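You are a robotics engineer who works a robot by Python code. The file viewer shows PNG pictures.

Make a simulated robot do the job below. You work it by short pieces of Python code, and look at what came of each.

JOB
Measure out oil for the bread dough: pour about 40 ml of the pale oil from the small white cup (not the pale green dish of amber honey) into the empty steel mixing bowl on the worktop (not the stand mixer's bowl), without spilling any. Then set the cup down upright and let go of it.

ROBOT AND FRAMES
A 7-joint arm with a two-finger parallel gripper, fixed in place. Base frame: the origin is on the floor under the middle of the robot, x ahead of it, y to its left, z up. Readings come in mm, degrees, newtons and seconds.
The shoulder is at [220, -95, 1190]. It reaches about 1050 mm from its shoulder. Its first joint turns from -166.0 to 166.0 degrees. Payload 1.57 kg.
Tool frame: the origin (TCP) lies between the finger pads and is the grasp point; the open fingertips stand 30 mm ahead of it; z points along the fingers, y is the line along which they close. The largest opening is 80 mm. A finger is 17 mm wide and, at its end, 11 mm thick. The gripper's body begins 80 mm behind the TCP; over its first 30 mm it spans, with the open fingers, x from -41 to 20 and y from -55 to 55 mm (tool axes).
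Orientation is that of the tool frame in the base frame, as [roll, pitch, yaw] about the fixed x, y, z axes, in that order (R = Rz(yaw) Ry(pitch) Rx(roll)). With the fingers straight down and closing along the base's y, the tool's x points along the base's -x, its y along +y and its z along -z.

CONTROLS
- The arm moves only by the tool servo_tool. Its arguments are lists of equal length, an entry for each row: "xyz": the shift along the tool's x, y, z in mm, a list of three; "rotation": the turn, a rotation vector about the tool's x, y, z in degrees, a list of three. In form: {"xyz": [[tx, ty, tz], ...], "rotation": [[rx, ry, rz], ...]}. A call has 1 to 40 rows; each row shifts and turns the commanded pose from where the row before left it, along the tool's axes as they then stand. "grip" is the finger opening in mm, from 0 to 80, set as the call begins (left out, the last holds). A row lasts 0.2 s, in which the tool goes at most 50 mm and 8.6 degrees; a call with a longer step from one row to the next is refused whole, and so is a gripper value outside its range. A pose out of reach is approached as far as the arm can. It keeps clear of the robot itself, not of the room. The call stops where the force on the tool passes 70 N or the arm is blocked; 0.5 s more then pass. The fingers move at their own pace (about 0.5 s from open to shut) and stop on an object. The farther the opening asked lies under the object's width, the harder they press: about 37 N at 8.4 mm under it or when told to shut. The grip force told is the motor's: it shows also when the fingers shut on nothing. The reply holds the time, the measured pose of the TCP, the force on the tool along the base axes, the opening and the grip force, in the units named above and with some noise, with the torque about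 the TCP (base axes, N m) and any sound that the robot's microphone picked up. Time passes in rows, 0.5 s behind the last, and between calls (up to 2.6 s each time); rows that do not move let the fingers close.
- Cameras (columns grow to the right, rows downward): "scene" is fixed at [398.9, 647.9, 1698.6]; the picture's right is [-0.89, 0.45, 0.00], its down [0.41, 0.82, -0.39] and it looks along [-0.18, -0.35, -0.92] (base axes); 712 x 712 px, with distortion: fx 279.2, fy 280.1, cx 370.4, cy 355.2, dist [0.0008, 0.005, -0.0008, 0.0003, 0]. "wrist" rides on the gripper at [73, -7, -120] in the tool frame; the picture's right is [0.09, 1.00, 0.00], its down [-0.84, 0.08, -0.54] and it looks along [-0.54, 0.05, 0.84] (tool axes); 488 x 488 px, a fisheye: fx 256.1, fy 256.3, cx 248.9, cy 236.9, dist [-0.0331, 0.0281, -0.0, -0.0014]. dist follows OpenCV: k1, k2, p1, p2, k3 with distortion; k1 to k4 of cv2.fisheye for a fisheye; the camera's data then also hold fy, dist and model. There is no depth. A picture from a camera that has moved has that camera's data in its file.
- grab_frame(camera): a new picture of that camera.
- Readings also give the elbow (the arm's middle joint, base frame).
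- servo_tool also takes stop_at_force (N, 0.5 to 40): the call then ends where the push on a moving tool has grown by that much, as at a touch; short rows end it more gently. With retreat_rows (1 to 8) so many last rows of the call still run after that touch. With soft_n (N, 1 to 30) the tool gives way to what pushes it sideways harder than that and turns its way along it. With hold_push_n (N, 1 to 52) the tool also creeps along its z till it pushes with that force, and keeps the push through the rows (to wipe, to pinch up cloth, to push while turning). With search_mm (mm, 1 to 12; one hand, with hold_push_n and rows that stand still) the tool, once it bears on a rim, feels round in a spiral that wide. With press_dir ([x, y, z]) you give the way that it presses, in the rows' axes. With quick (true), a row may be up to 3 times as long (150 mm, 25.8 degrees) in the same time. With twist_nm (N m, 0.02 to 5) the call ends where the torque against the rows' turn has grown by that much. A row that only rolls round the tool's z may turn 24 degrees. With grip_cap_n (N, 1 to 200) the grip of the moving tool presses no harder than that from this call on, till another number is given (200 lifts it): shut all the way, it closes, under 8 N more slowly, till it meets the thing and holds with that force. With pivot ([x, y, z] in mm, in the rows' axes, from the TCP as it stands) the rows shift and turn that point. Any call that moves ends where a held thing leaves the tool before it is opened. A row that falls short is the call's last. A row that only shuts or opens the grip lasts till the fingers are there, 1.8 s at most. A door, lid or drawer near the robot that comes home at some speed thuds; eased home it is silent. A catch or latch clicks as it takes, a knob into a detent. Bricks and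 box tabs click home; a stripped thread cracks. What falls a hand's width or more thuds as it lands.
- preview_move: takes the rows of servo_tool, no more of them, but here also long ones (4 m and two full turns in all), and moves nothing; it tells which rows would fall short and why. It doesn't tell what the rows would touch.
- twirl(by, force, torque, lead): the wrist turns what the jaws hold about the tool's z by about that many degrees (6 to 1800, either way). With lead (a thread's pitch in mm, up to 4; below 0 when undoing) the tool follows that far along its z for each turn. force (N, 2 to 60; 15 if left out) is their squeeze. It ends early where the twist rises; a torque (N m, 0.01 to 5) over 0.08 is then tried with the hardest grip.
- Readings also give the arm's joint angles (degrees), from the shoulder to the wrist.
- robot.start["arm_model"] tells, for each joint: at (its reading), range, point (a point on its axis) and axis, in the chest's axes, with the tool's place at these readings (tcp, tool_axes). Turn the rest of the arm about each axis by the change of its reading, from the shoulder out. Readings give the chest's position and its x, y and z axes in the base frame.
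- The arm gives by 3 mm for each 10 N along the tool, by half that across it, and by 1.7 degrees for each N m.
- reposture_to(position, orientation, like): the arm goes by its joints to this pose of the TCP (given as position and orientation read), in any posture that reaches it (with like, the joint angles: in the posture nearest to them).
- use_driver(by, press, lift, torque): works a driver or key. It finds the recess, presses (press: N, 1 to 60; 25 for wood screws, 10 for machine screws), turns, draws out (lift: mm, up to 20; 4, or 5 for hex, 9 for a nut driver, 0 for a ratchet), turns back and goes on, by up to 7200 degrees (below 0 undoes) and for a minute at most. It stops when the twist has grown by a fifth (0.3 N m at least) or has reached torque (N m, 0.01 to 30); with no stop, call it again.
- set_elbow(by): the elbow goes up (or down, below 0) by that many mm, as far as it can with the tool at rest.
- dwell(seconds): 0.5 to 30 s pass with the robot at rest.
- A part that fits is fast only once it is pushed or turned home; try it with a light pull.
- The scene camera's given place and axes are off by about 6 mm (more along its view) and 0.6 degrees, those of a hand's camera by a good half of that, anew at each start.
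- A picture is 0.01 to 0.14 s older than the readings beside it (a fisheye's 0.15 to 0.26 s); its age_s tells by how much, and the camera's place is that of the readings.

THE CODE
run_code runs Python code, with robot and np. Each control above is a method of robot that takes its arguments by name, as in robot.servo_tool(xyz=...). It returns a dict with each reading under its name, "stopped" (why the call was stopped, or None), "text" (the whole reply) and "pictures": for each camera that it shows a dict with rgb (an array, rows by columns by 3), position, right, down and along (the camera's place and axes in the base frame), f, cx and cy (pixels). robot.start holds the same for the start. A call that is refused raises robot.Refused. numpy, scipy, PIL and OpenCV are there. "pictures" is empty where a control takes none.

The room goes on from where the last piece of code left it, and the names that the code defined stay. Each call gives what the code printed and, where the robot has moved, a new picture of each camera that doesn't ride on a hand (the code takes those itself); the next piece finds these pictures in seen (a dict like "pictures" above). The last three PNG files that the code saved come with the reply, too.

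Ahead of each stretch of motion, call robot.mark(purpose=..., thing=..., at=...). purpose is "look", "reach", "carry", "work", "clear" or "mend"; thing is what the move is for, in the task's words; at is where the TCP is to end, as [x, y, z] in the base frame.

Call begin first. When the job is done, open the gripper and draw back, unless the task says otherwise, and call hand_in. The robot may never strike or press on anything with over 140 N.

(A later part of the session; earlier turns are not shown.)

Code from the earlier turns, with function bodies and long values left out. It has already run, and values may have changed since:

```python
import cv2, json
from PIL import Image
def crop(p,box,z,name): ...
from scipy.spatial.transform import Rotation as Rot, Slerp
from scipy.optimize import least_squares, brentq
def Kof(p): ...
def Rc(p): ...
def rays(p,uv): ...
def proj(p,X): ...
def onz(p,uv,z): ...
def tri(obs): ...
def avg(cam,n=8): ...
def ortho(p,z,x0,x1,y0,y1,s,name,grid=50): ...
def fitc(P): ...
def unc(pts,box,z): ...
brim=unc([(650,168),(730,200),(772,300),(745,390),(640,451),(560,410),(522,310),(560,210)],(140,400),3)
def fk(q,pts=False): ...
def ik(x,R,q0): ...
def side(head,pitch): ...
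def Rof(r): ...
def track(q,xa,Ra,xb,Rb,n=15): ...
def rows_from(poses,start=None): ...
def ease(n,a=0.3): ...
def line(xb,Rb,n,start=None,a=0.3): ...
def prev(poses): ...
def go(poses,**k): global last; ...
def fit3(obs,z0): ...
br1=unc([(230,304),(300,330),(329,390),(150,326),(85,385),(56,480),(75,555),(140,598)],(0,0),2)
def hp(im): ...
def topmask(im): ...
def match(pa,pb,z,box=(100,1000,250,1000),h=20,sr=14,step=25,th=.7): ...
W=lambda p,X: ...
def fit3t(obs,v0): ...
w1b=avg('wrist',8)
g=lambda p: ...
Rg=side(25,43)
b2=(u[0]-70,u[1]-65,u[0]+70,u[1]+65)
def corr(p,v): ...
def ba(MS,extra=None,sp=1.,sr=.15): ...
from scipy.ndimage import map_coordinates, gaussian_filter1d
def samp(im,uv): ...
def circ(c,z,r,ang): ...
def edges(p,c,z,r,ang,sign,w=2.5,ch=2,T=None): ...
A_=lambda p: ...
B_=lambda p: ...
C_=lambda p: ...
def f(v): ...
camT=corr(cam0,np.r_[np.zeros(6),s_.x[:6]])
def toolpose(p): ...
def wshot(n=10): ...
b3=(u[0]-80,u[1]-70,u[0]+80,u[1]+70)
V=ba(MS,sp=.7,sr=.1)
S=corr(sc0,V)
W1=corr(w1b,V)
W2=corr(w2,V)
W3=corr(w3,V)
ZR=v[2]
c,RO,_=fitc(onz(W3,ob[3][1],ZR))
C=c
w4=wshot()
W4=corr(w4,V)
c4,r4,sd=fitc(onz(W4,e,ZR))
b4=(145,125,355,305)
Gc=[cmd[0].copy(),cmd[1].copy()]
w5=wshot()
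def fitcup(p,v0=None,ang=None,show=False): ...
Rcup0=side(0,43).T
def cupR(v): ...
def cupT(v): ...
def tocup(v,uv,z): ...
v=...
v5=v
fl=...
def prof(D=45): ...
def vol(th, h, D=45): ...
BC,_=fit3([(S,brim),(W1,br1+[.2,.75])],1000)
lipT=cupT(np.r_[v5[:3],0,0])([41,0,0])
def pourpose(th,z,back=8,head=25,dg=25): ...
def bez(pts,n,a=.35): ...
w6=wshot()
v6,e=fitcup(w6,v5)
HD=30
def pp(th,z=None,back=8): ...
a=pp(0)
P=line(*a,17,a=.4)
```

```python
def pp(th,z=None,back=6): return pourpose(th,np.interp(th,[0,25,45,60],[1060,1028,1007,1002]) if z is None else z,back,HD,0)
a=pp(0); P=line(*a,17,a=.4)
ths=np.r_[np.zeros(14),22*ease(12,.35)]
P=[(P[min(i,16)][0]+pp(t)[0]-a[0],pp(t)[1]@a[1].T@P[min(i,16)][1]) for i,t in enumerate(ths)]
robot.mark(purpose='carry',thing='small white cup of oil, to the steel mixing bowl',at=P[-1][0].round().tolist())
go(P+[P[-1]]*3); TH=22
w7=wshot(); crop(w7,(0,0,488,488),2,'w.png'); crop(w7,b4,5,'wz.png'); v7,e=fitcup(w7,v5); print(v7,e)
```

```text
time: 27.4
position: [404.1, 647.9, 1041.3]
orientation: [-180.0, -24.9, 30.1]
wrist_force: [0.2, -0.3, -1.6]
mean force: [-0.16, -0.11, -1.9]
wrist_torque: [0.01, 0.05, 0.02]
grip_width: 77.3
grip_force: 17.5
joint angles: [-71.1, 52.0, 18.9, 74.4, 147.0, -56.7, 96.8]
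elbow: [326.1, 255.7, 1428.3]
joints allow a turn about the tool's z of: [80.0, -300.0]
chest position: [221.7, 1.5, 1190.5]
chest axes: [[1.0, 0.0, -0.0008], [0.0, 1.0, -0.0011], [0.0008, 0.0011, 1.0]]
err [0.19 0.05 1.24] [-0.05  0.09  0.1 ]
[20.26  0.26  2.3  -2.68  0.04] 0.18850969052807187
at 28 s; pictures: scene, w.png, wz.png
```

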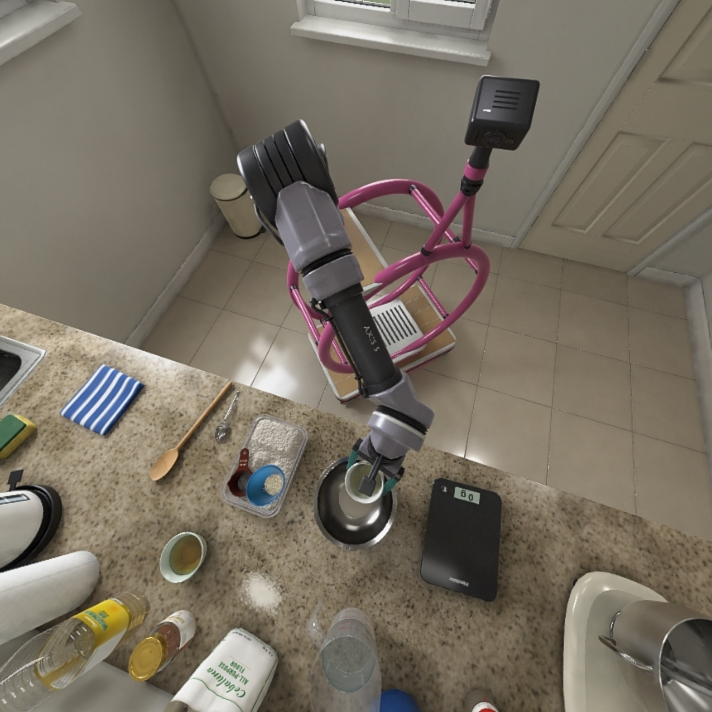

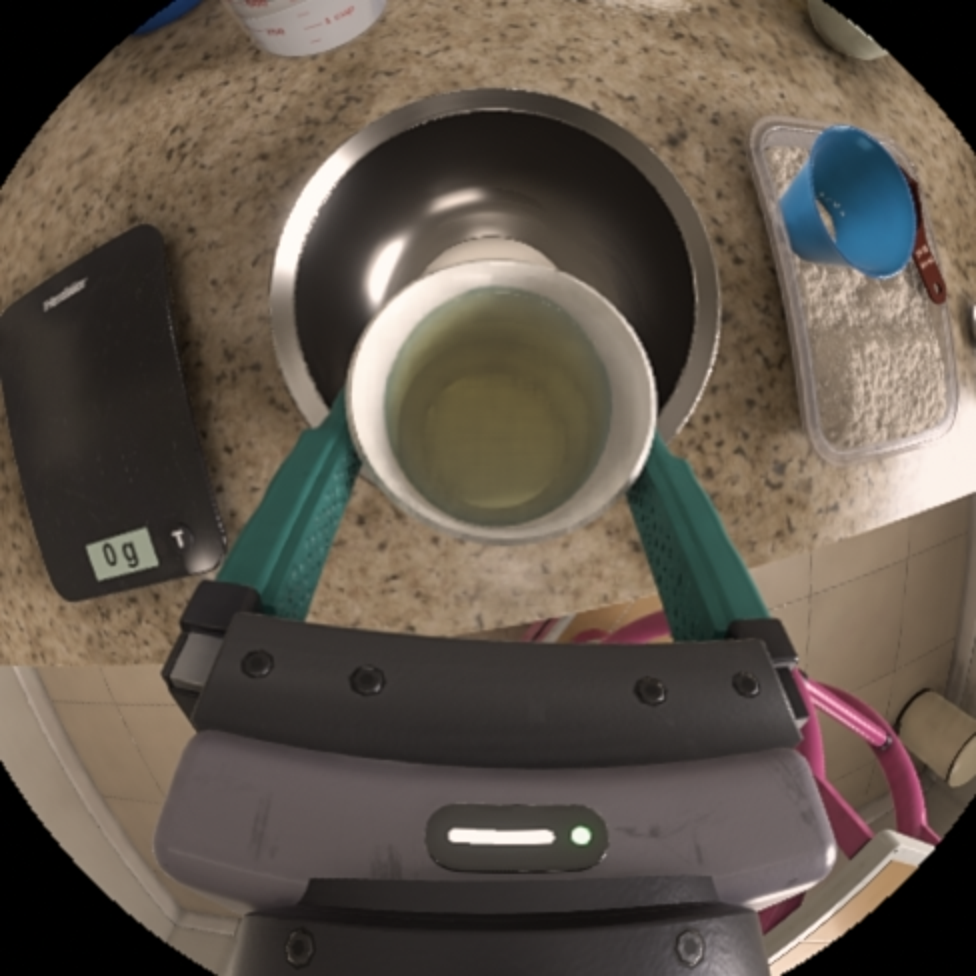

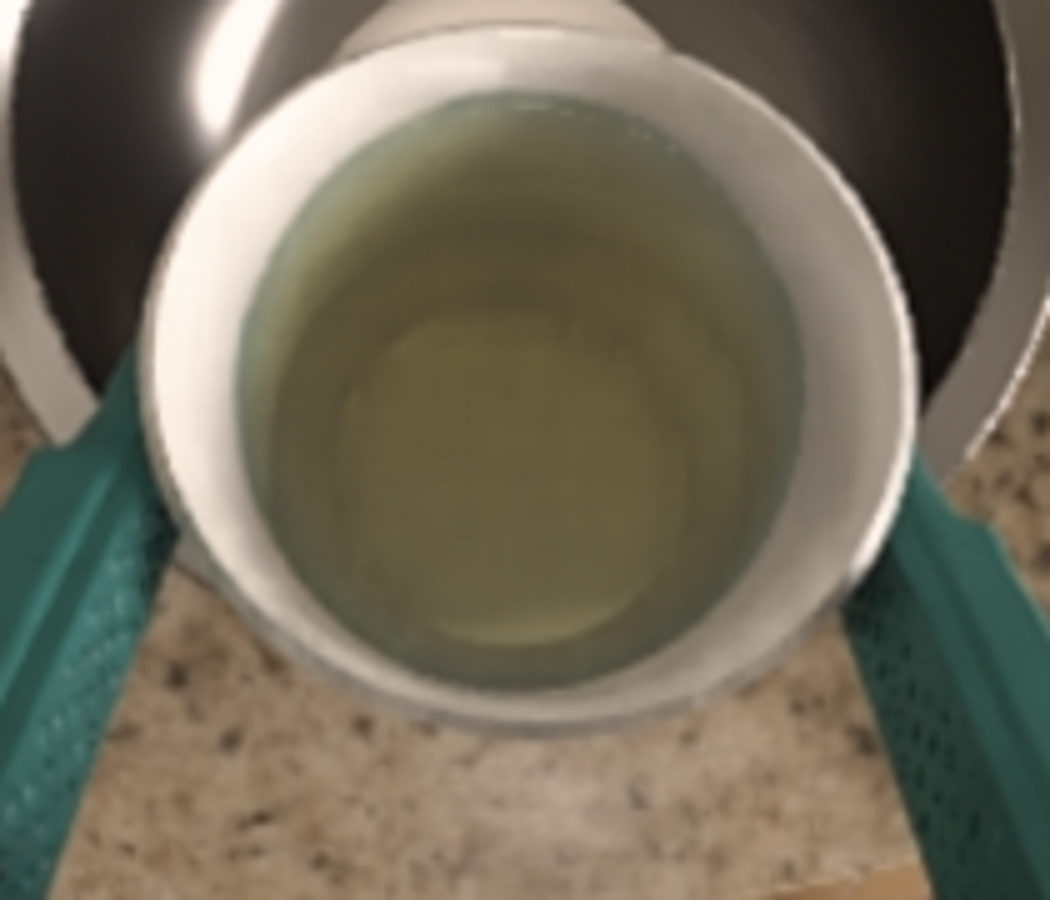

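```python
W7=corr(w7,V); x,R=toolpose(W7)
bo=unc([(495,88),(390,110),(305,185),(271,300),(290,400),(600,110),(685,190),(721,300),(700,390)],(0,0),2)
print('bowl',fitc(onz(W7,bo,BC[2])),fit3([(S,brim),(W1,br1+[.2,.75]),(W7,bo)],990),'lip',x+R@lipT)
vc=np.array([20.7,.5,1.85,0,0.])
def oilfit(p,v,h0,D=45,name=None,full=False):
    x,R=toolpose(corr(p,V)); n=cupR(v).T@R.T@[0,0,1.]; th=np.degrees(np.arccos(n[2]))
    dd,rr=prof(D); o=(camT['position']-v[:3])@cupR(v); ang=np.radians(np.arange(0,360,5)); off=np.array([0,.4,0])
    def outline(h):
        P=[]
        dd2=np.r_[-3,dd,D+.01]; rr2=np.r_[rr[0]+.5,rr,0]; s=np.linspace(0,len(dd2)-1,900); d=np.interp(s,range(len(dd2)),dd2); r=np.interp(s,range(len(dd2)),rr2)
        for a in ang:
            X=np.c_[r*np.cos(a),r*np.sin(a),-d]+off; g=X@n-h; k=np.argmax(g<0); P.append(X[k])
        return np.array(P)
    h=h0
    for w in (4,2):
        uv=proj(camT,cupT(v)(outline(h))); t=np.roll(uv,-1,0)-np.roll(uv,1,0); nn=np.c_[t[:,1],-t[:,0]]; nn/=np.linalg.norm(nn,axis=1)[:,None]+1e-9; nn*=np.sign(((uv-uv.mean(0))*nn).sum(1))[:,None]
        s=np.arange(-w,w+.01,.05); I=samp(p['f32'][...,0],(uv[:,None]+s[None,:,None]*nn[:,None]).reshape(-1,2)).reshape(len(ang),-1)
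        E=uv+s[gaussian_filter1d(I,8,axis=1,order=1,mode='nearest').argmax(1)][:,None]*nn; d=rays(camT,E)@cupR(v)
        def pts(h): return o+d*((h-o@n)/(d@n))[:,None]-off
        def f(h):
            X=pts(h[0]); m=(np.cos(ang)>0)&(-pts(hh)[:,2]>3); return (np.hypot(X[:,0],X[:,1])-np.interp(-X[:,2],dd,rr))[m]
        hh=h; s_=least_squares(f,[h]); h=s_.x[0]
    X=pts(h)
    if name:
        im=np.array(Image.fromarray(p['rgb']).crop(b4).resize((1050,900),Image.BICUBIC))
        for u in (proj(camT,cupT(v)(outline(h)))+.5-b4[:2])*5: cv2.circle(im,tuple(u.round().astype(int)),2,(255,0,0),-1)
        for u in (proj(camT,cupT(v)(circ([0,0],0,RO,np.arange(0,360,10))))+.5-b4[:2])*5: cv2.circle(im,tuple(u.round().astype(int)),2,(0,0,255),-1)
        Image.fromarray(im).save(name)
    if full: print(np.c_[np.degrees(ang),-X[:,2],np.hypot(X[:,0],X[:,1]),np.interp(-X[:,2],dd,rr)][::3].T)
    print('tilt',round(th,2),n,'h',round(h,2),'rms',s_.fun.std().round(2),'over lip',round(h+38.9*np.sin(np.radians(th)),2),'gone',[round(vol(0,-20.3,D)-vol(th,h,D),1) for D in (43,45,46)])
    return h,th,X
oilfit(w5,vc,-20.3);oilfit(w6,vc,-20.3);o7=oilfit(w7,vc,-19.5,name='wz.png',full=True)
```

```text
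bowl (array([458.33, 678.24]), np.float64(94.24363271575787), np.float64(0.8216228640836376)) (array([459.02, 678.82, 988.41,  93.68]), np.float64(1.03)) lip [ 454.57  673.58 1036.03]
tilt 0.22 [0. 0. 1.] h -20.3 rms 0.24 over lip -20.15 gone [np.float64(-0.0), np.float64(-0.0), np.float64(0.0)]
tilt 0.23 [0. 0. 1.] h -20.27 rms 0.25 over lip -20.11 gone [np.float64(-0.2), np.float64(-0.1), np.float64(-0.1)]
[[  0.    15.    30.    45.    60.    75.    90.   105.   120.   135.   150.   165.   180.   195.   210.   225.   240.   255.   270.   285.   300.
  315.   330.   345.  ]
 [  7.96   8.44  10.22  12.63  15.7   19.15  22.77  26.26  29.34  31.93  33.86  35.05  35.48  35.16  33.96  32.    29.4   26.19  22.64  18.95  15.46
   12.49  10.02   8.44]
 [ 37.2   37.33  36.48  36.11  35.55  35.41  35.02  34.17  33.32  32.85  32.5   32.29  32.33  32.66  33.    33.46  34.19  34.83  35.5   36.23  36.35
   36.27  36.86  37.22]
 [ 37.29  37.2   36.89  36.46  35.92  35.3   34.67  34.06  33.52  33.01  32.63  32.39  32.3   32.37  32.61  33.    33.51  34.07  34.69  35.34  35.96
   36.49  36.92  37.2 ]]
tilt 21.59 [-0.37  0.    0.93] h -21.09 rms 0.38 over lip -6.78 gone [np.float64(7.3), np.float64(7.3), np.float64(7.3)]
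at 28 s; pictures: wz.png
```

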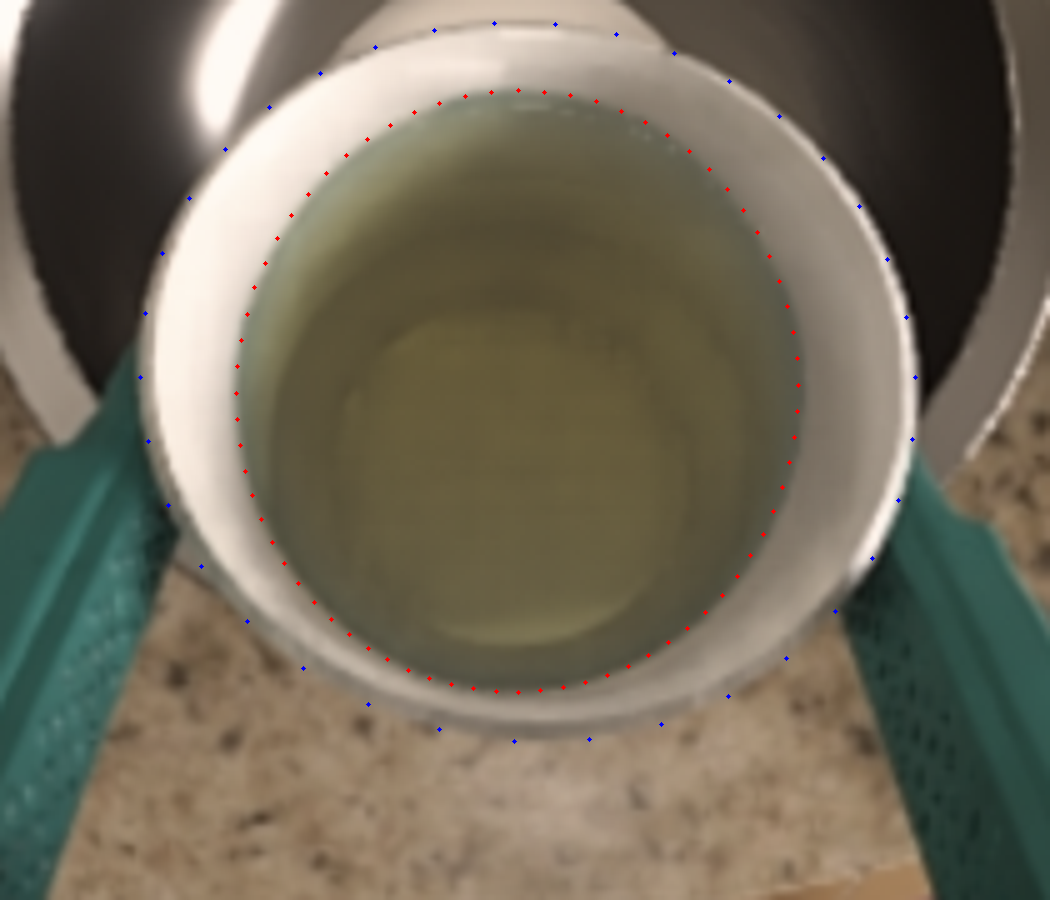

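```python
h,th,X=o7
x,R=toolpose(W7); n=cupR(vc).T@R.T@[0,0,1.]; o=(camT['position']-vc[:3])@cupR(vc)-[0,.4,0]; d=X-o
for hh in (-19.2,-19.8):
    Y=o+d*((hh-o@n)/(d@n))[:,None]; rr=np.hypot(Y[:,0],Y[:,1]); k=np.arange(0,37,3)
    print(hh,'\n',(-Y[k,2]-Y[-k,2])/2,'\n',(rr[k]+rr[-k])/2)
# cup slip check: rim crops before and after
ims=[np.array(Image.fromarray(p['rgb']).crop((165,120,335,280)).resize((510,480),Image.BICUBIC)) for p in (w5,w6,w7)]
Image.fromarray(np.hstack(ims)).save('a.png')
for p in (w5,w6,w7): print(p['f32'][126:162,249:253,1].mean(1).round(),'\n',p['f32'][258:276,251:255,1].mean(1).round())
crop(w1b,(215,82,285,142),15,'b.png')
sc7=avg('scene',8); crop(sc7,(305,435,415,555),9,'c.png')
```

```text
-19.2 
 [ 6.37  6.84  8.5  10.9  13.89 17.32 20.93 24.41 27.51 30.08 32.   33.17 33.55] 
 [36.09 36.18 35.65 35.29 35.19 35.22 34.84 34.26 33.68 33.22 32.93 32.72 32.6 ]
-19.8 
 [ 6.87  7.35  9.01 11.43 14.43 17.86 21.49 24.98 28.1  30.67 32.6  33.78 34.16] 
 [36.44 36.53 35.97 35.57 35.43 35.41 34.97 34.34 33.71 33.2  32.87 32.64 32.52]
[ 84.  84.  91. 141. 194. 211. 209. 205. 202. 197. 194. 190. 188. 185. 183. 181. 180. 178. 174. 168. 162. 155. 153. 150. 147. 145. 142. 138. 133.
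 127. 110.  98.  93.  92.  94.  95.] 
 [ 87.  87.  85.  86.  84.  87. 116. 142. 160. 172. 175. 142. 120. 121. 118.  87.  69.  70.]
[ 69.  63.  71. 130. 193. 211. 209. 205. 202. 199. 195. 192. 190. 186. 183. 180. 177. 174. 168. 160. 154. 149. 146. 142. 137. 133. 130. 126. 124.
 122. 105.  96.  92.  92.  93.  93.] 
 [ 86.  87.  85.  86.  87.  90. 116. 143. 162. 173. 175. 142. 119. 117. 118. 125. 127. 125.]
[192. 194. 188. 165. 189. 222. 219. 207. 204. 202. 198. 193. 186. 180. 176. 171. 158. 139. 125. 127. 129. 111. 106. 105. 103. 101. 100.  98.  96.
  95.  92.  90.  87.  85.  85.  86.] 
 [ 85.  83.  81.  79.  87. 107. 121. 136. 148. 157. 157. 130. 111. 108. 112. 135. 146. 147.]
at 28 s; pictures: a.png, b.png, c.png
```

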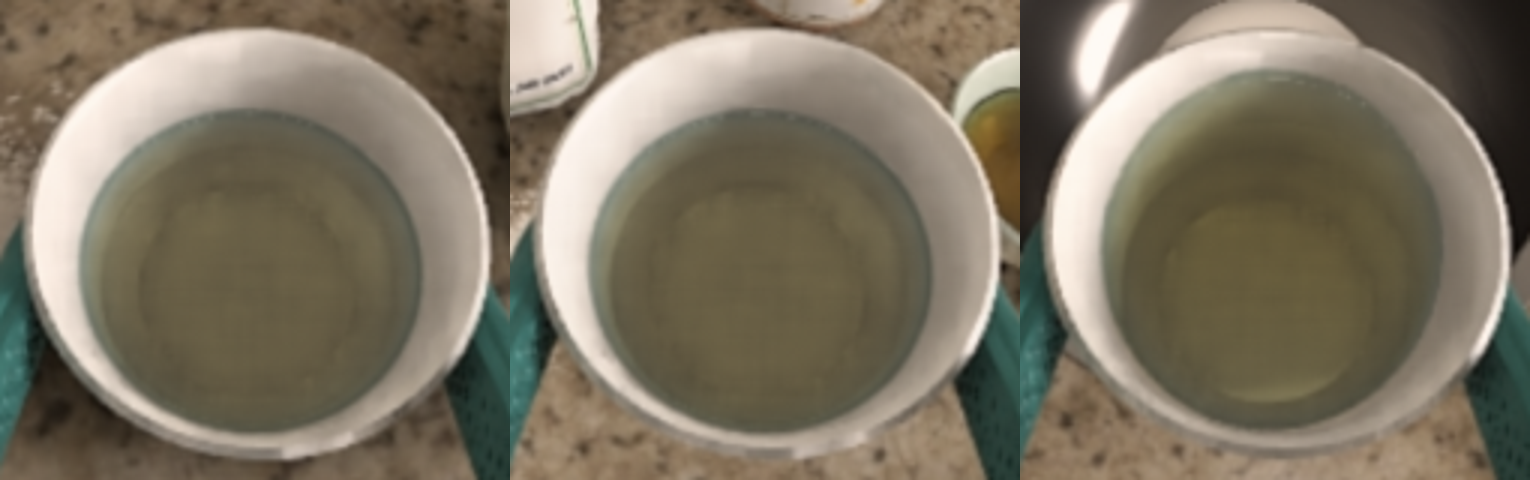

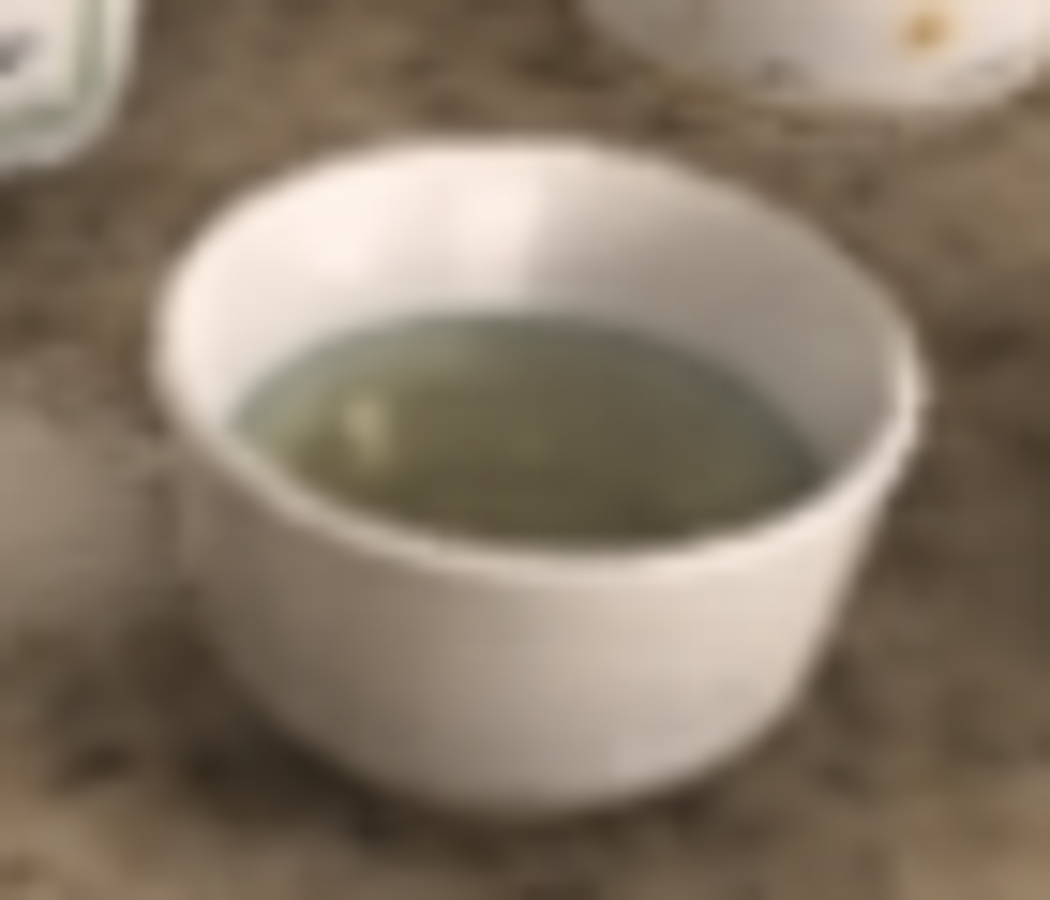

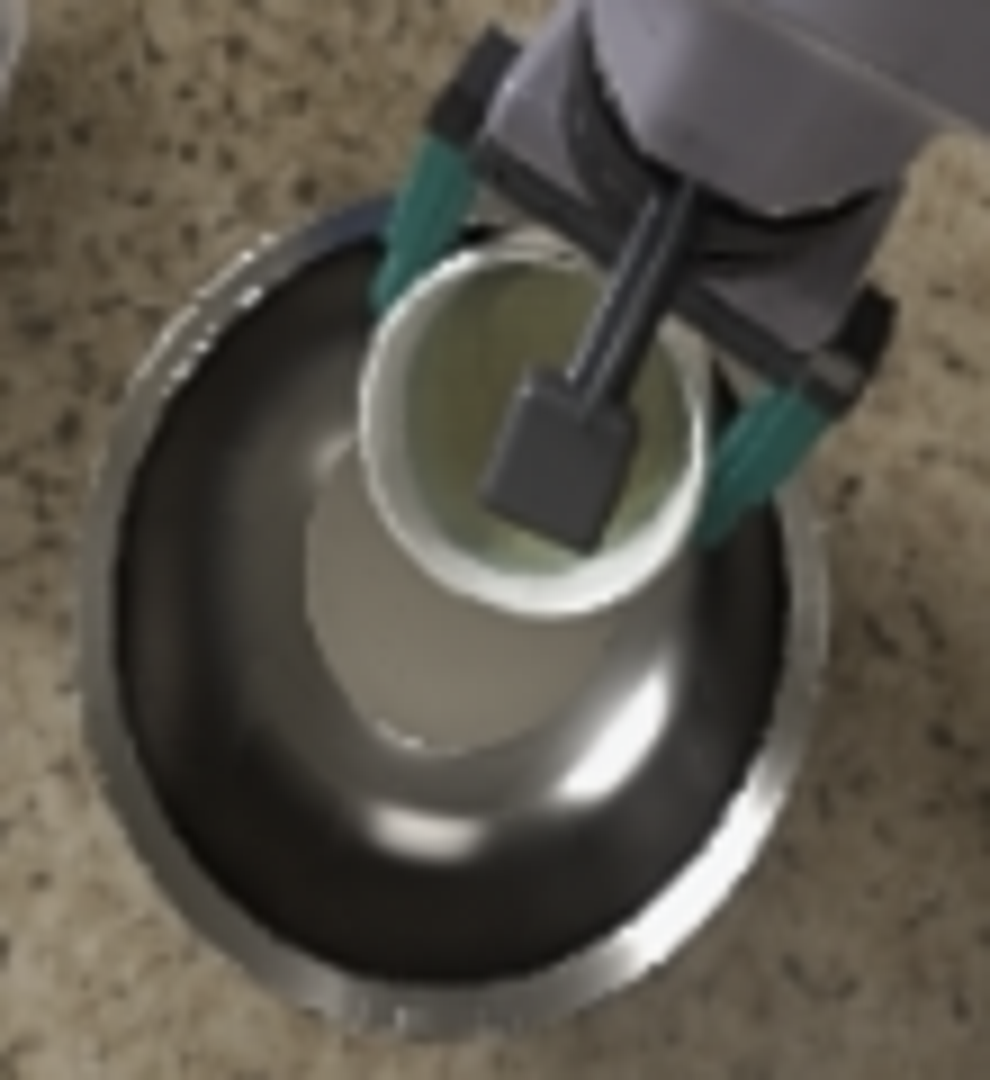

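```python
def prof(D=45): return np.array([0,3,6.6,14,20.3,25,30,34,D-6,D-2.5,D]),np.array([38.8,37.3,36.3,35.45,35.05,34.3,33.3,32.5,31.,28.2,24.])
robot.mark(purpose='work',thing='pour about 40 ml of oil from the small white cup into the steel mixing bowl',at=pp(44)[0].round().tolist())
P=[pp(t) for t in TH+(41-TH)*ease(20,.2)]
go(P+[P[-1]]*8); TH=41
w8=wshot(); crop(w8,(0,0,488,488),2,'w.png'); o8=oilfit(w8,vc,-24.5,name='wz.png',full=True)
sc8=avg('scene',8); crop(sc8,(305,435,415,555),8,'c.png')
```

```text
time: 33.8
position: [408.9, 650.8, 1038.4]
orientation: [179.9, -6.0, 30.0]
wrist_force: [-0.1, -0.2, -0.9]
mean force: [0.06, -0.03, -1.71]
wrist_torque: [0.06, 0.02, 0.0]
grip_width: 77.3
grip_force: 18.2
joint angles: [-55.0, 67.2, 54.6, 58.4, 148.6, -87.5, 98.1]
elbow: [428.8, 260.5, 1334.0]
joints allow a turn about the tool's z of: [80.0, -310.0]
chest position: [221.8, 1.6, 1190.4]
chest axes: [[1.0, 0.0, -0.0009], [0.0, 1.0, -0.0011], [0.0009, 0.0011, 1.0]]
err [-0.05  0.05  0.69] [-0.09 -0.05 -0.01]
[[  0.    15.    30.    45.    60.    75.    90.   105.   120.   135.   150.   165.   180.   195.   210.   225.   240.   255.   270.   285.   300.
  315.   330.   345.  ]
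 [ -1.75  -0.57   3.92   9.33  16.06  23.63  31.34  38.55  43.45  45.68  45.59  43.77  44.26  45.43  45.74  45.07  43.42  37.57  31.14  23.36  15.7
    8.91   3.77  -0.7 ]
 [ 38.14  38.07  36.41  36.02  35.4   34.21  33.22  31.99  27.8   23.03  19.02  15.28  15.28  17.2   19.34  22.74  28.12  30.05  33.73  34.41  35.89
   36.55  36.38  38.14]
 [ 38.8   38.8   37.04  35.99  35.32  34.52  33.03  31.14  26.61  24.    24.    26.06  25.24  24.    24.    24.    26.65  31.43  33.07  34.56  35.34
   36.03  37.08  38.8 ]]
tilt 40.74 [-0.65  0.    0.76] h -23.56 rms 0.37 over lip 1.82 gone [np.float64(27.3), np.float64(28.8), np.float64(29.5)]
at 39 s; pictures: scene, w.png, wz.png, c.png
```

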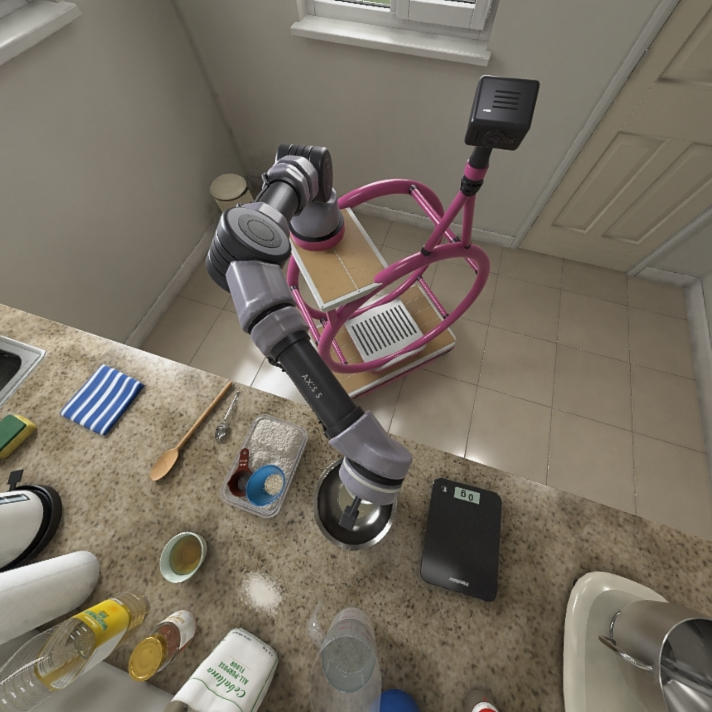

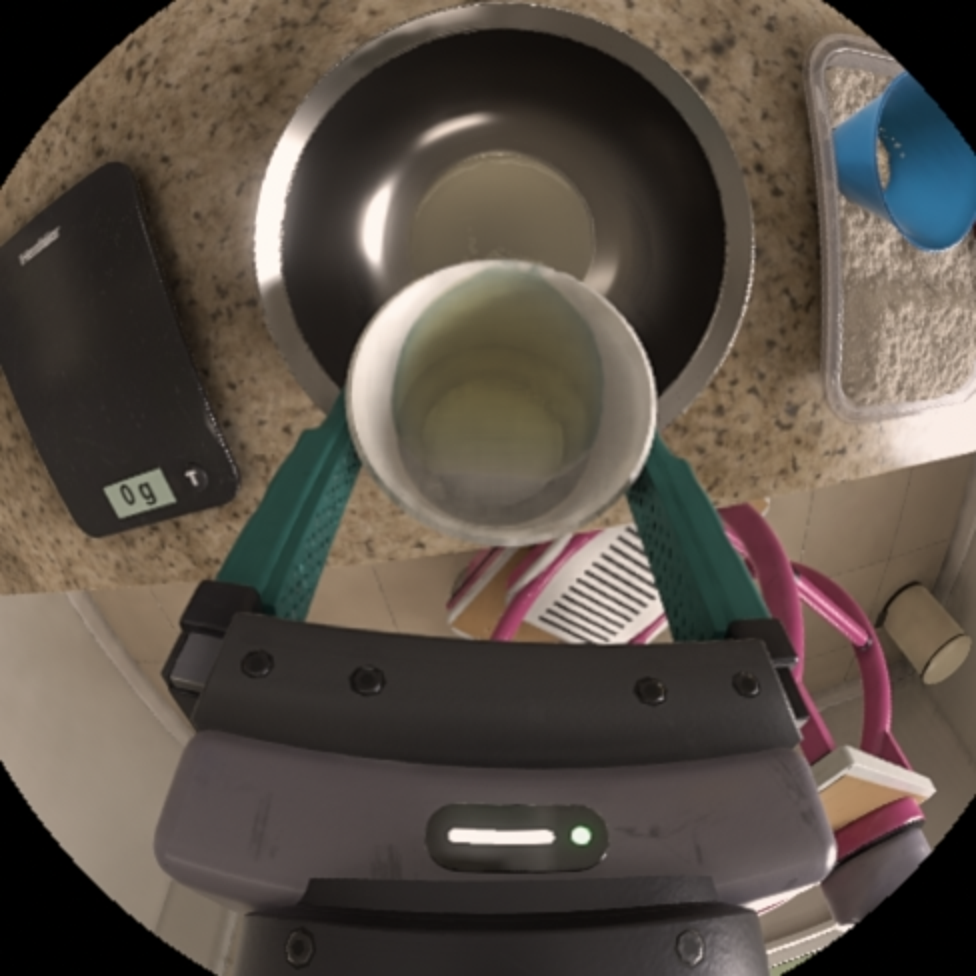

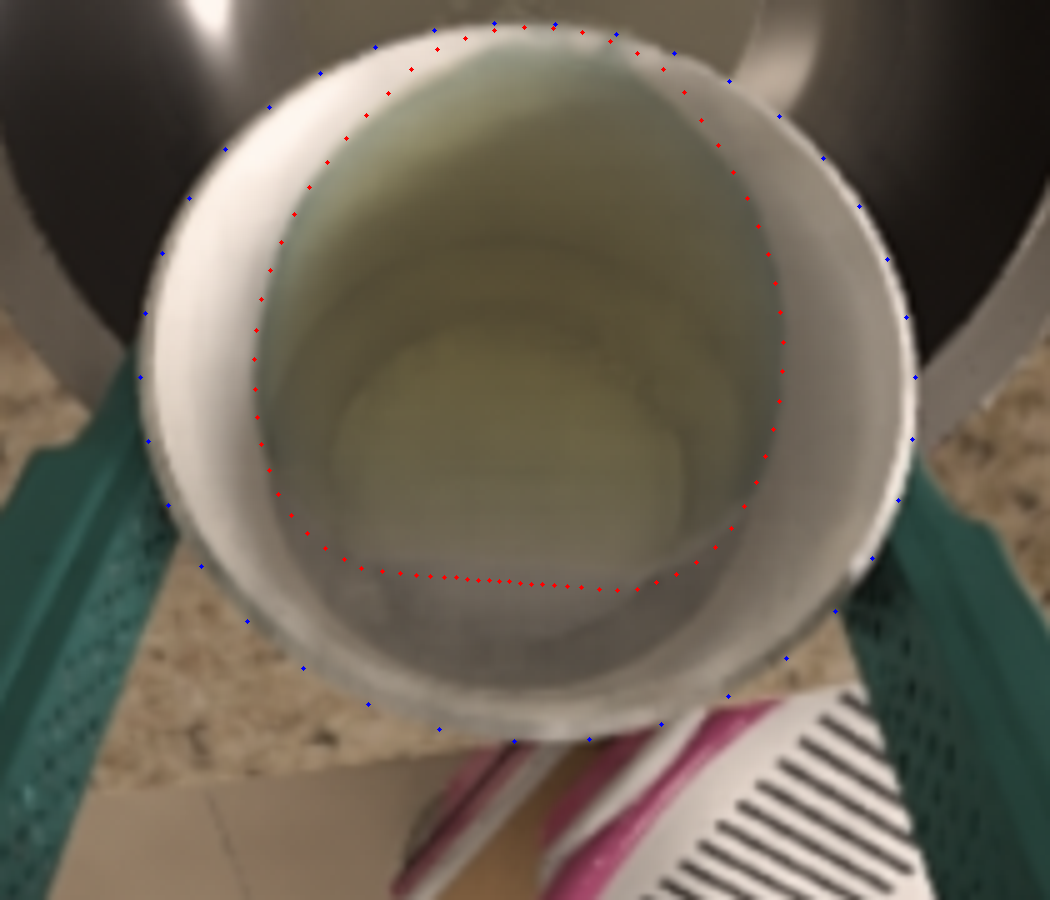

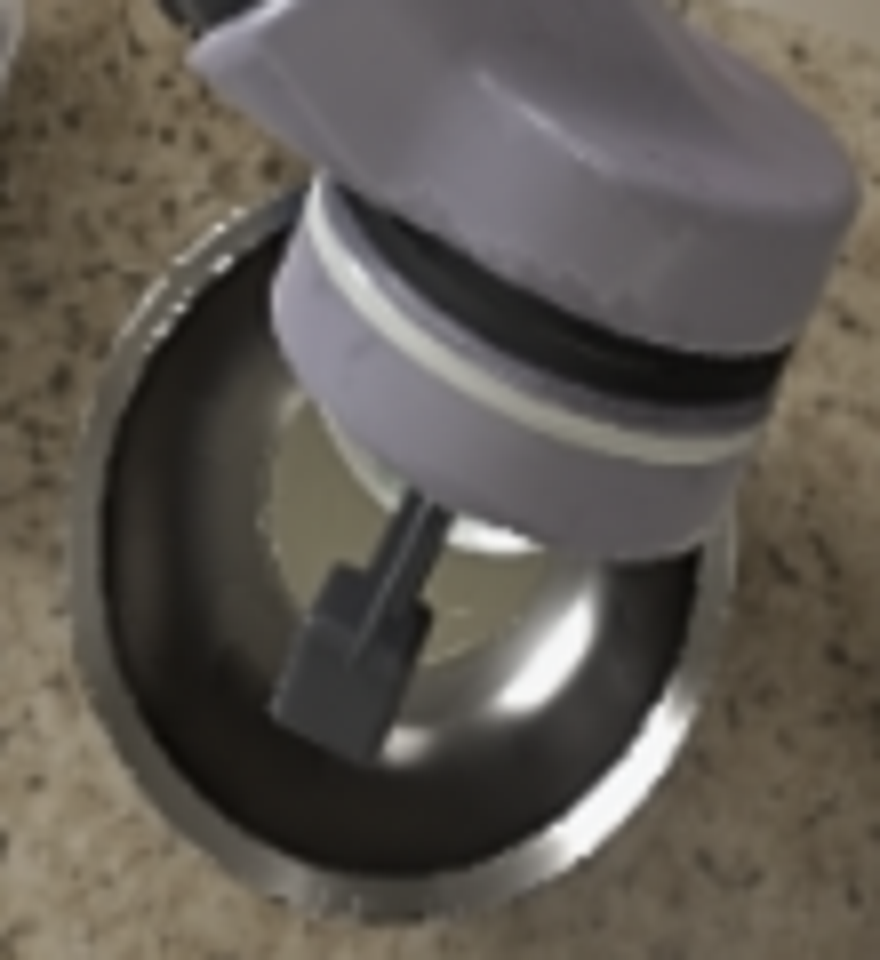

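```python
w9=wshot(); o9=oilfit(w9,vc,-24.2,name='wz.png',full=True)
f=w9['f32'][b4[1]:b4[3],b4[0]:b4[2]]
crop(np.clip((f-np.array([65,60,45]))*4,0,255).astype(np.uint8),(0,0,210,180),5,'a.png')
for p in (w8,w9): print(p['f32'][228:256,240:256].mean(1).T.round())
crop(w9,(185,55,320,160),8,'b.png')
```

```text
[[  0.    15.    30.    45.    60.    75.    90.   105.   120.   135.   150.   165.   180.   195.   210.   225.   240.   255.   270.   285.   300.
  315.   330.   345.  ]
 [ -0.89   0.41   4.72  10.55  17.02  24.53  32.21  39.46  43.73  45.79  45.13  44.66  44.46  45.82  45.7   45.86  43.99  38.34  32.07  24.26  16.82
   10.04   4.47   0.24]
 [ 38.2   37.97  36.69  35.3   35.17  34.35  32.98  31.85  26.64  21.72  17.41  15.19  14.45  16.56  18.09  22.04  27.34  29.75  33.84  34.63  34.96
   36.01  36.84  38.09]
 [ 38.8   38.6   36.82  35.85  35.26  34.37  32.86  30.63  26.13  24.    24.    24.58  24.91  24.    24.    24.    25.7   31.2   32.89  34.42  35.27
   35.9   36.89  38.68]]
tilt 40.74 [-0.65  0.    0.76] h -24.25 rms 0.31 over lip 1.13 gone [np.float64(29.9), np.float64(31.5), np.float64(32.2)]
[[108. 109. 110. 110. 111. 112. 112. 113. 114. 115. 113. 112. 111. 110. 109. 109. 107. 105. 103. 101.  99.  97.  97.  95.  92.  89.  88.  88.]
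 [100. 100. 101. 101. 102. 103. 103. 103. 104. 105. 104. 102. 102. 101. 100. 100.  99.  97.  95.  93.  91.  89.  89.  87.  84.  81.  80.  80.]
 [ 79.  80.  81.  82.  83.  84.  85.  86.  89.  91.  91.  91.  91.  90.  90.  89.  88.  87.  85.  83.  81.  80.  80.  78.  75.  72.  71.  71.]]
[[109. 110. 111. 111. 112. 113. 114. 115. 115. 113. 112. 111. 110. 109. 108. 108. 107. 105. 103. 100.  98.  97.  96.  95.  92.  89.  88.  88.]
 [101. 102. 102. 103. 103. 104. 104. 106. 106. 103. 103. 102. 101. 100. 100.  99.  98.  96.  94.  92.  90.  88.  88.  87.  84.  81.  80.  80.]
 [ 80.  81.  82.  83.  84.  86.  87.  90.  92.  91.  91.  91.  91.  90.  89.  89.  88.  86.  84.  83.  81.  79.  79.  78.  75.  72.  71.  71.]]
at 39 s; pictures: wz.png, a.png, b.png
```

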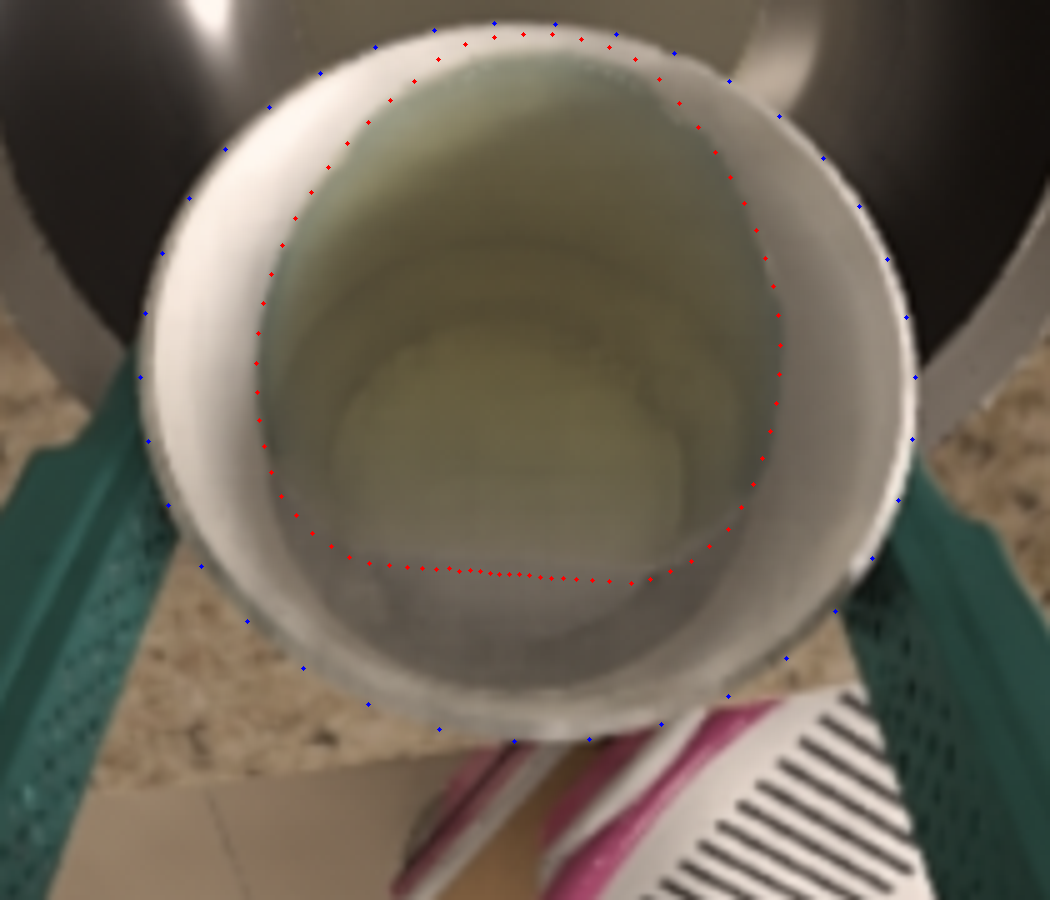

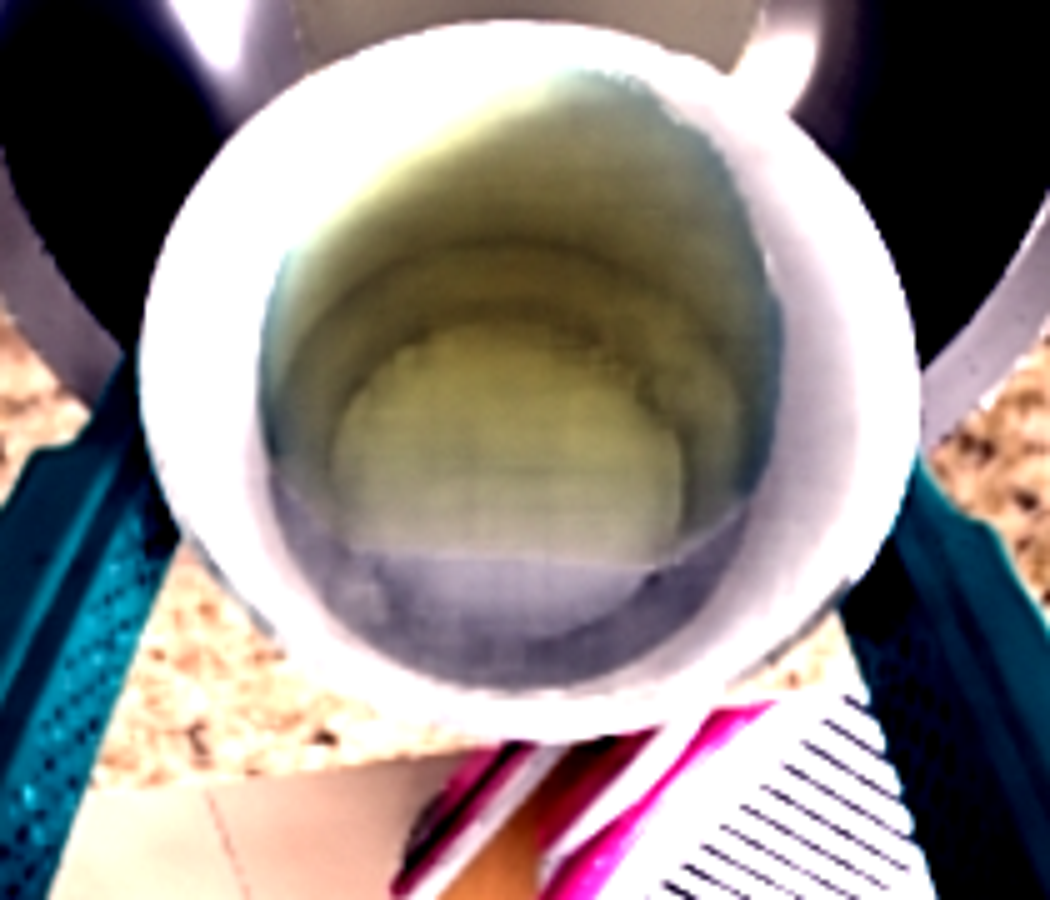

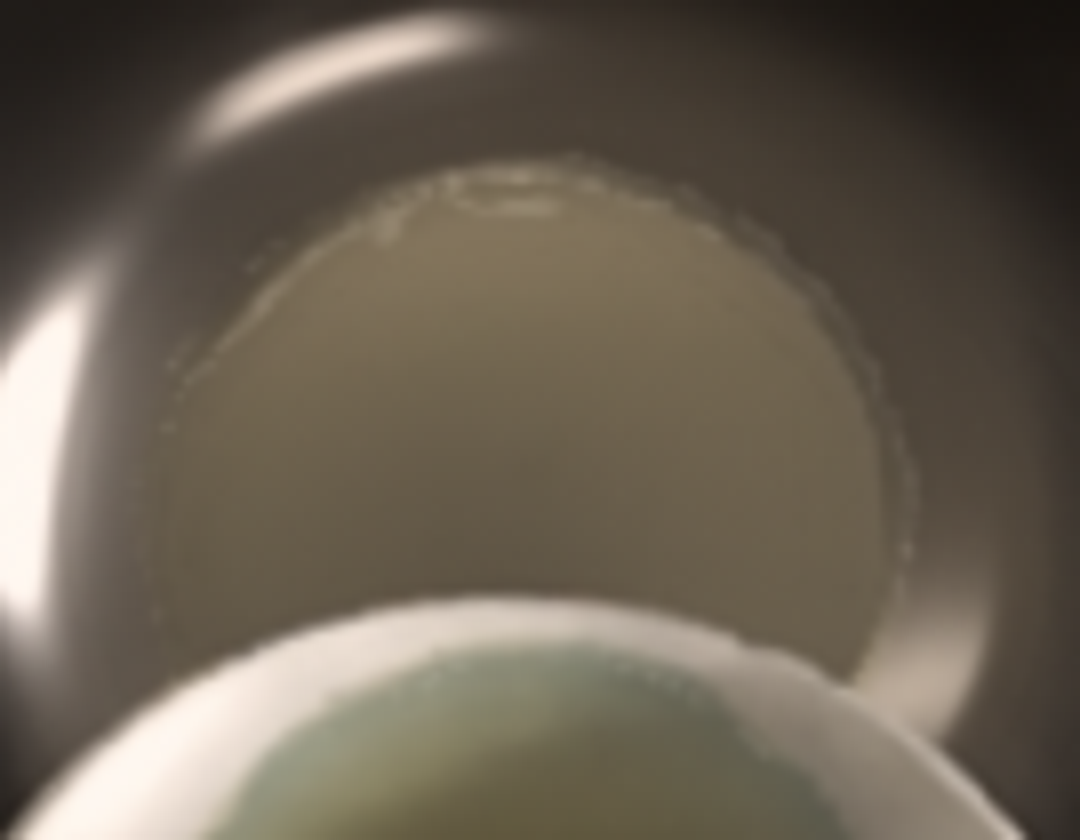

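```python
def outl(p,uv,h):
    x,R=toolpose(corr(p,V)); n=cupR(vc).T@R.T@[0,0,1.]; o=(camT['position']-vc[:3])@cupR(vc)-[0,.4,0]; d=rays(camT,uv)@cupR(vc)
    return o+d*((h-o@n)/(d@n))[:,None]
E9=proj(camT,cupT(vc)(o9[2]+[0,.4,0])); rear=unc([(510,560)],b4,5); front=unc([(540,52)],b4,5)
o7=oilfit(w7,vc,-19.5)
k=np.arange(5,20,2)
for h in (-24,-24.4,-24.8,-25.2):
    Y=outl(w9,E9,h); rr=np.hypot(Y[:,0],Y[:,1]); dd=(-Y[k,2]-Y[-k,2])/2; D=-outl(w9,rear,h)[0,2]; F=outl(w9,front,h)[0]
    V0=vol(0,-20.3,D); g=lambda t: V0-vol(t,F[2]*np.cos(np.radians(t))-F[0]*np.sin(np.radians(t)),D)
    print(h,'res',(rr[k]+rr[-k])/2-np.interp(dd,*prof()),'D',D.round(1),'front',F,'V0',V0.round(1),'gone',g(40.74).round(1),'more tilt',round(brentq(lambda t:g(t)-40,35,60)-40.74,2))
W9=corr(w9,V)
pool=unc([(150,560),(172,365),(255,262),(400,180),(580,160),(690,192),(775,245),(870,365),(915,480),(905,580)],(185,55),8)
for z in (911,916,920): print(z,fitc(onz(W9,pool,z)))
print('flat',fitc(onz(S,unc([(650,235),(690,255),(703,295),(685,340),(645,355),(607,335),(596,295),(612,252)],(140,400),3),911)))
```

```text
tilt 21.59 [-0.37  0.    0.93] h -19.68 rms 0.29 over lip -5.36 gone [np.float64(2.0), np.float64(2.0), np.float64(2.0)]
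-24 res [-0.48  0.03 -0.37 -0.28  0.08 -0.02  0.29  0.18] D 43.3 front [37.18  1.24  0.35] V0 74.4 gone 29.1 more tilt 5.18
-24.4 res [-0.13  0.34 -0.14 -0.08  0.25  0.16  0.47  0.38] D 43.7 front [37.42  1.23  0.03] V0 75.8 gone 30.9 more tilt 4.24
-24.8 res [0.18 0.62 0.1  0.11 0.43 0.35 0.65 0.57] D 44.1 front [37.66  1.21 -0.3 ] V0 77.1 gone 32.7 more tilt 3.32
-25.2 res [0.5  0.87 0.33 0.31 0.61 0.55 0.83 0.77] D 44.6 front [37.9   1.2  -0.62] V0 78.6 gone 34.6 more tilt 2.4
911 (array([459.2 , 679.38]), np.float64(47.79568424467898), np.float64(0.5161966592876691))
916 (array([459.19, 679.52]), np.float64(46.873478529864805), np.float64(0.5062367744844847))
920 (array([459.19, 679.63]), np.float64(46.135713958001475), np.float64(0.4982688666419534))
flat (array([460.94, 679.14]), np.float64(44.95539089565352), np.float64(0.33520692832724097))
at 39 s; pictures: none, as the robot has not moved
```

```python
P=[pp(t) for t in TH+(45.3-TH)*ease(6,.3)]
go(P+[P[-1]]*12); TH=45.3
w10=wshot(); o10=oilfit(w10,vc,-26,D=43.7,name='wz.png')
```

```text
time: 42.4
position: [409.6, 651.7, 1037.8]
orientation: [-180.0, -1.8, 30.0]
wrist_force: [-0.9, 0.3, -0.8]
mean force: [0.07, 0.06, -1.57]
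wrist_torque: [-0.01, 0.05, 0.02]
grip_width: 77.2
grip_force: 18.5
joint angles: [-54.3, 70.4, 59.4, 54.2, 150.5, -93.4, 97.9]
elbow: [436.3, 263.3, 1315.7]
joints allow a turn about the tool's z of: [80.0, -310.0]
chest position: [221.8, 1.6, 1190.4]
chest axes: [[1.0, 0.0, -0.0009], [0.0, 1.0, -0.0011], [0.0009, 0.0011, 1.0]]
err [-1.19 -0.12  0.59] [ 0.05 -0.09  0.  ]
tilt 44.92 [-0.71  0.    0.71] h -25.82 rms 0.36 over lip 1.65 gone [np.float64(37.2), np.float64(39.5), np.float64(40.6)]
at 46 s; pictures: scene, wz.png
```

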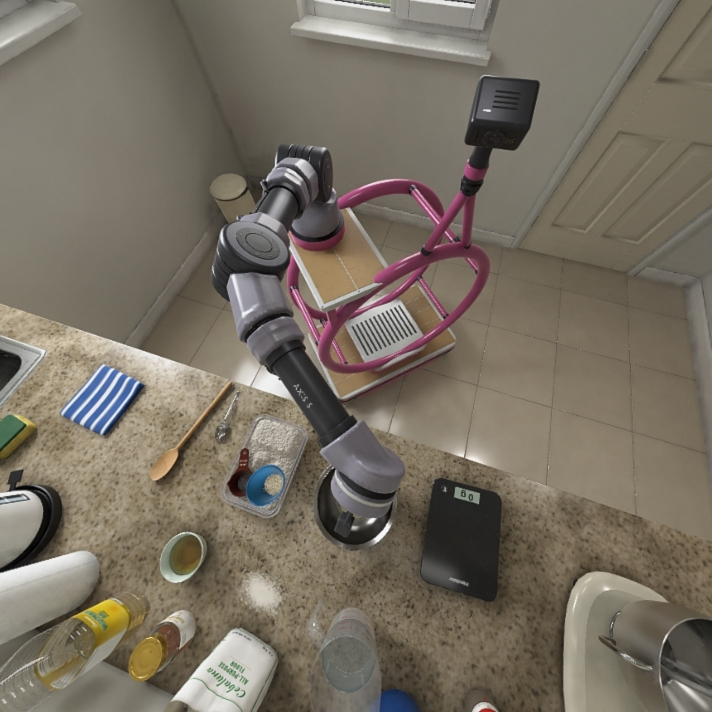

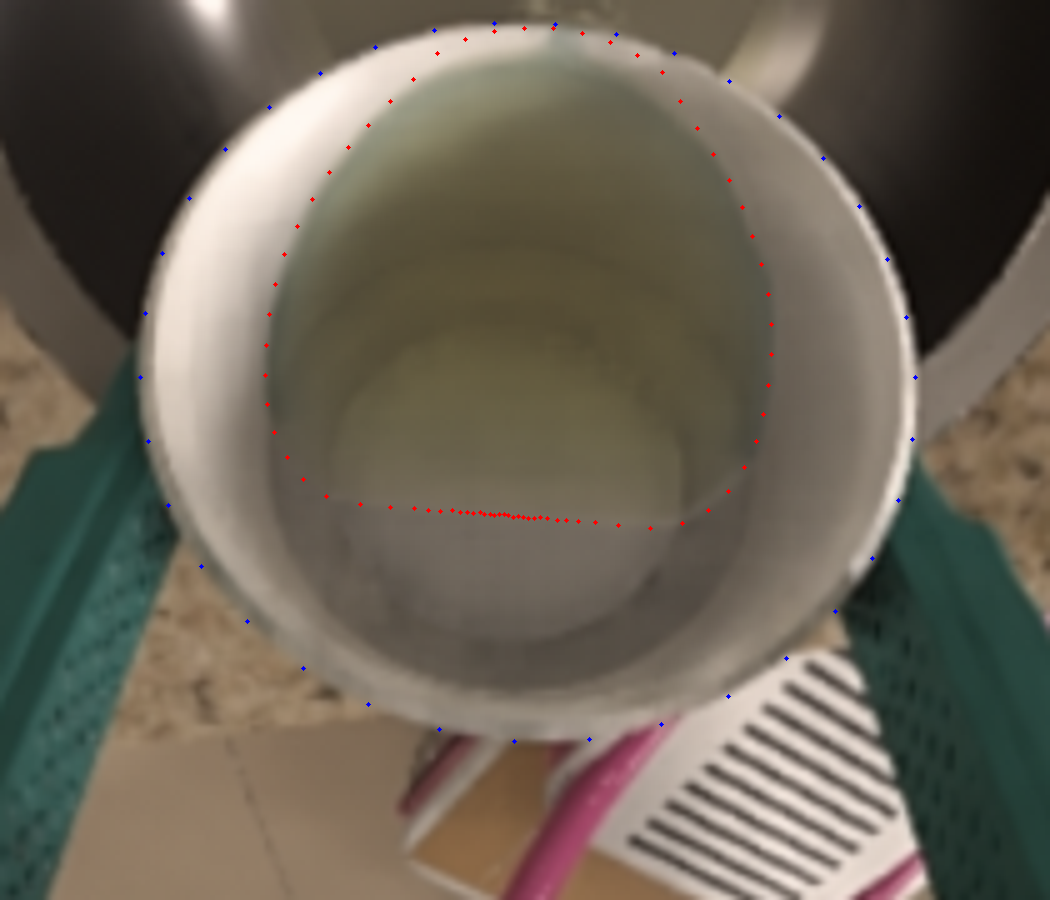

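```python
w11=wshot(); o11=oilfit(w11,vc,-26.5,D=43.7,name='wz.png',full=True)
f=w11['f32'][b4[1]:b4[3],b4[0]:b4[2]]
crop(np.clip((f-np.array([65,60,45]))*4,0,255).astype(np.uint8),(0,0,210,180),5,'a.png')
print(w11['f32'][220:246,240:256].mean(1).T.round())
crop(w11,(0,0,488,488),2,'w.png')
```

```text
[[  0.    15.    30.    45.    60.    75.    90.   105.   120.   135.   150.   165.   180.   195.   210.   225.   240.   255.   270.   285.   300.
  315.   330.   345.  ]
 [ -0.32   1.51   6.87  12.8   20.63  29.36  38.42  42.79  42.82  42.7   42.57  44.79  42.59  42.65  43.25  44.77  42.59  42.91  37.29  29.02  20.29
   12.3    6.52   1.02]
 [ 38.25  37.65  35.82  35.76  34.51  33.36  31.91  21.68  11.17   7.52   5.81   7.14   4.79   5.1    6.4    9.24  11.3   22.63  30.04  33.42  34.64
   36.29  36.06  38.11]
 [ 38.8   38.04  36.27  35.59  35.    33.43  30.42  25.54  25.47  25.68  25.9   24.    25.86  25.77  24.75  24.    25.86  25.33  31.17  33.5   35.05
   35.64  36.32  38.29]]
tilt 44.92 [-0.71  0.    0.71] h -26.78 rms 0.48 over lip 0.69 gone [np.float64(40.4), np.float64(42.8), np.float64(44.0)]
[[111. 113. 115. 116. 117. 117. 115. 114. 113. 113. 112. 112. 111. 112. 112. 111. 111. 110. 110. 110. 110. 109. 108. 108. 106. 104.]
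 [102. 104. 105. 106. 107. 107. 106. 104. 104. 103. 103. 103. 102. 103. 103. 102. 102. 102. 102. 102. 101. 100.  99.  99.  98.  96.]
 [ 82.  84.  86.  88.  90.  92.  92.  93.  93.  93.  93.  92.  92.  93.  92.  92.  92.  92.  91.  91.  91.  90.  89.  89.  88.  86.]]
at 49 s; pictures: wz.png, a.png, w.png
```

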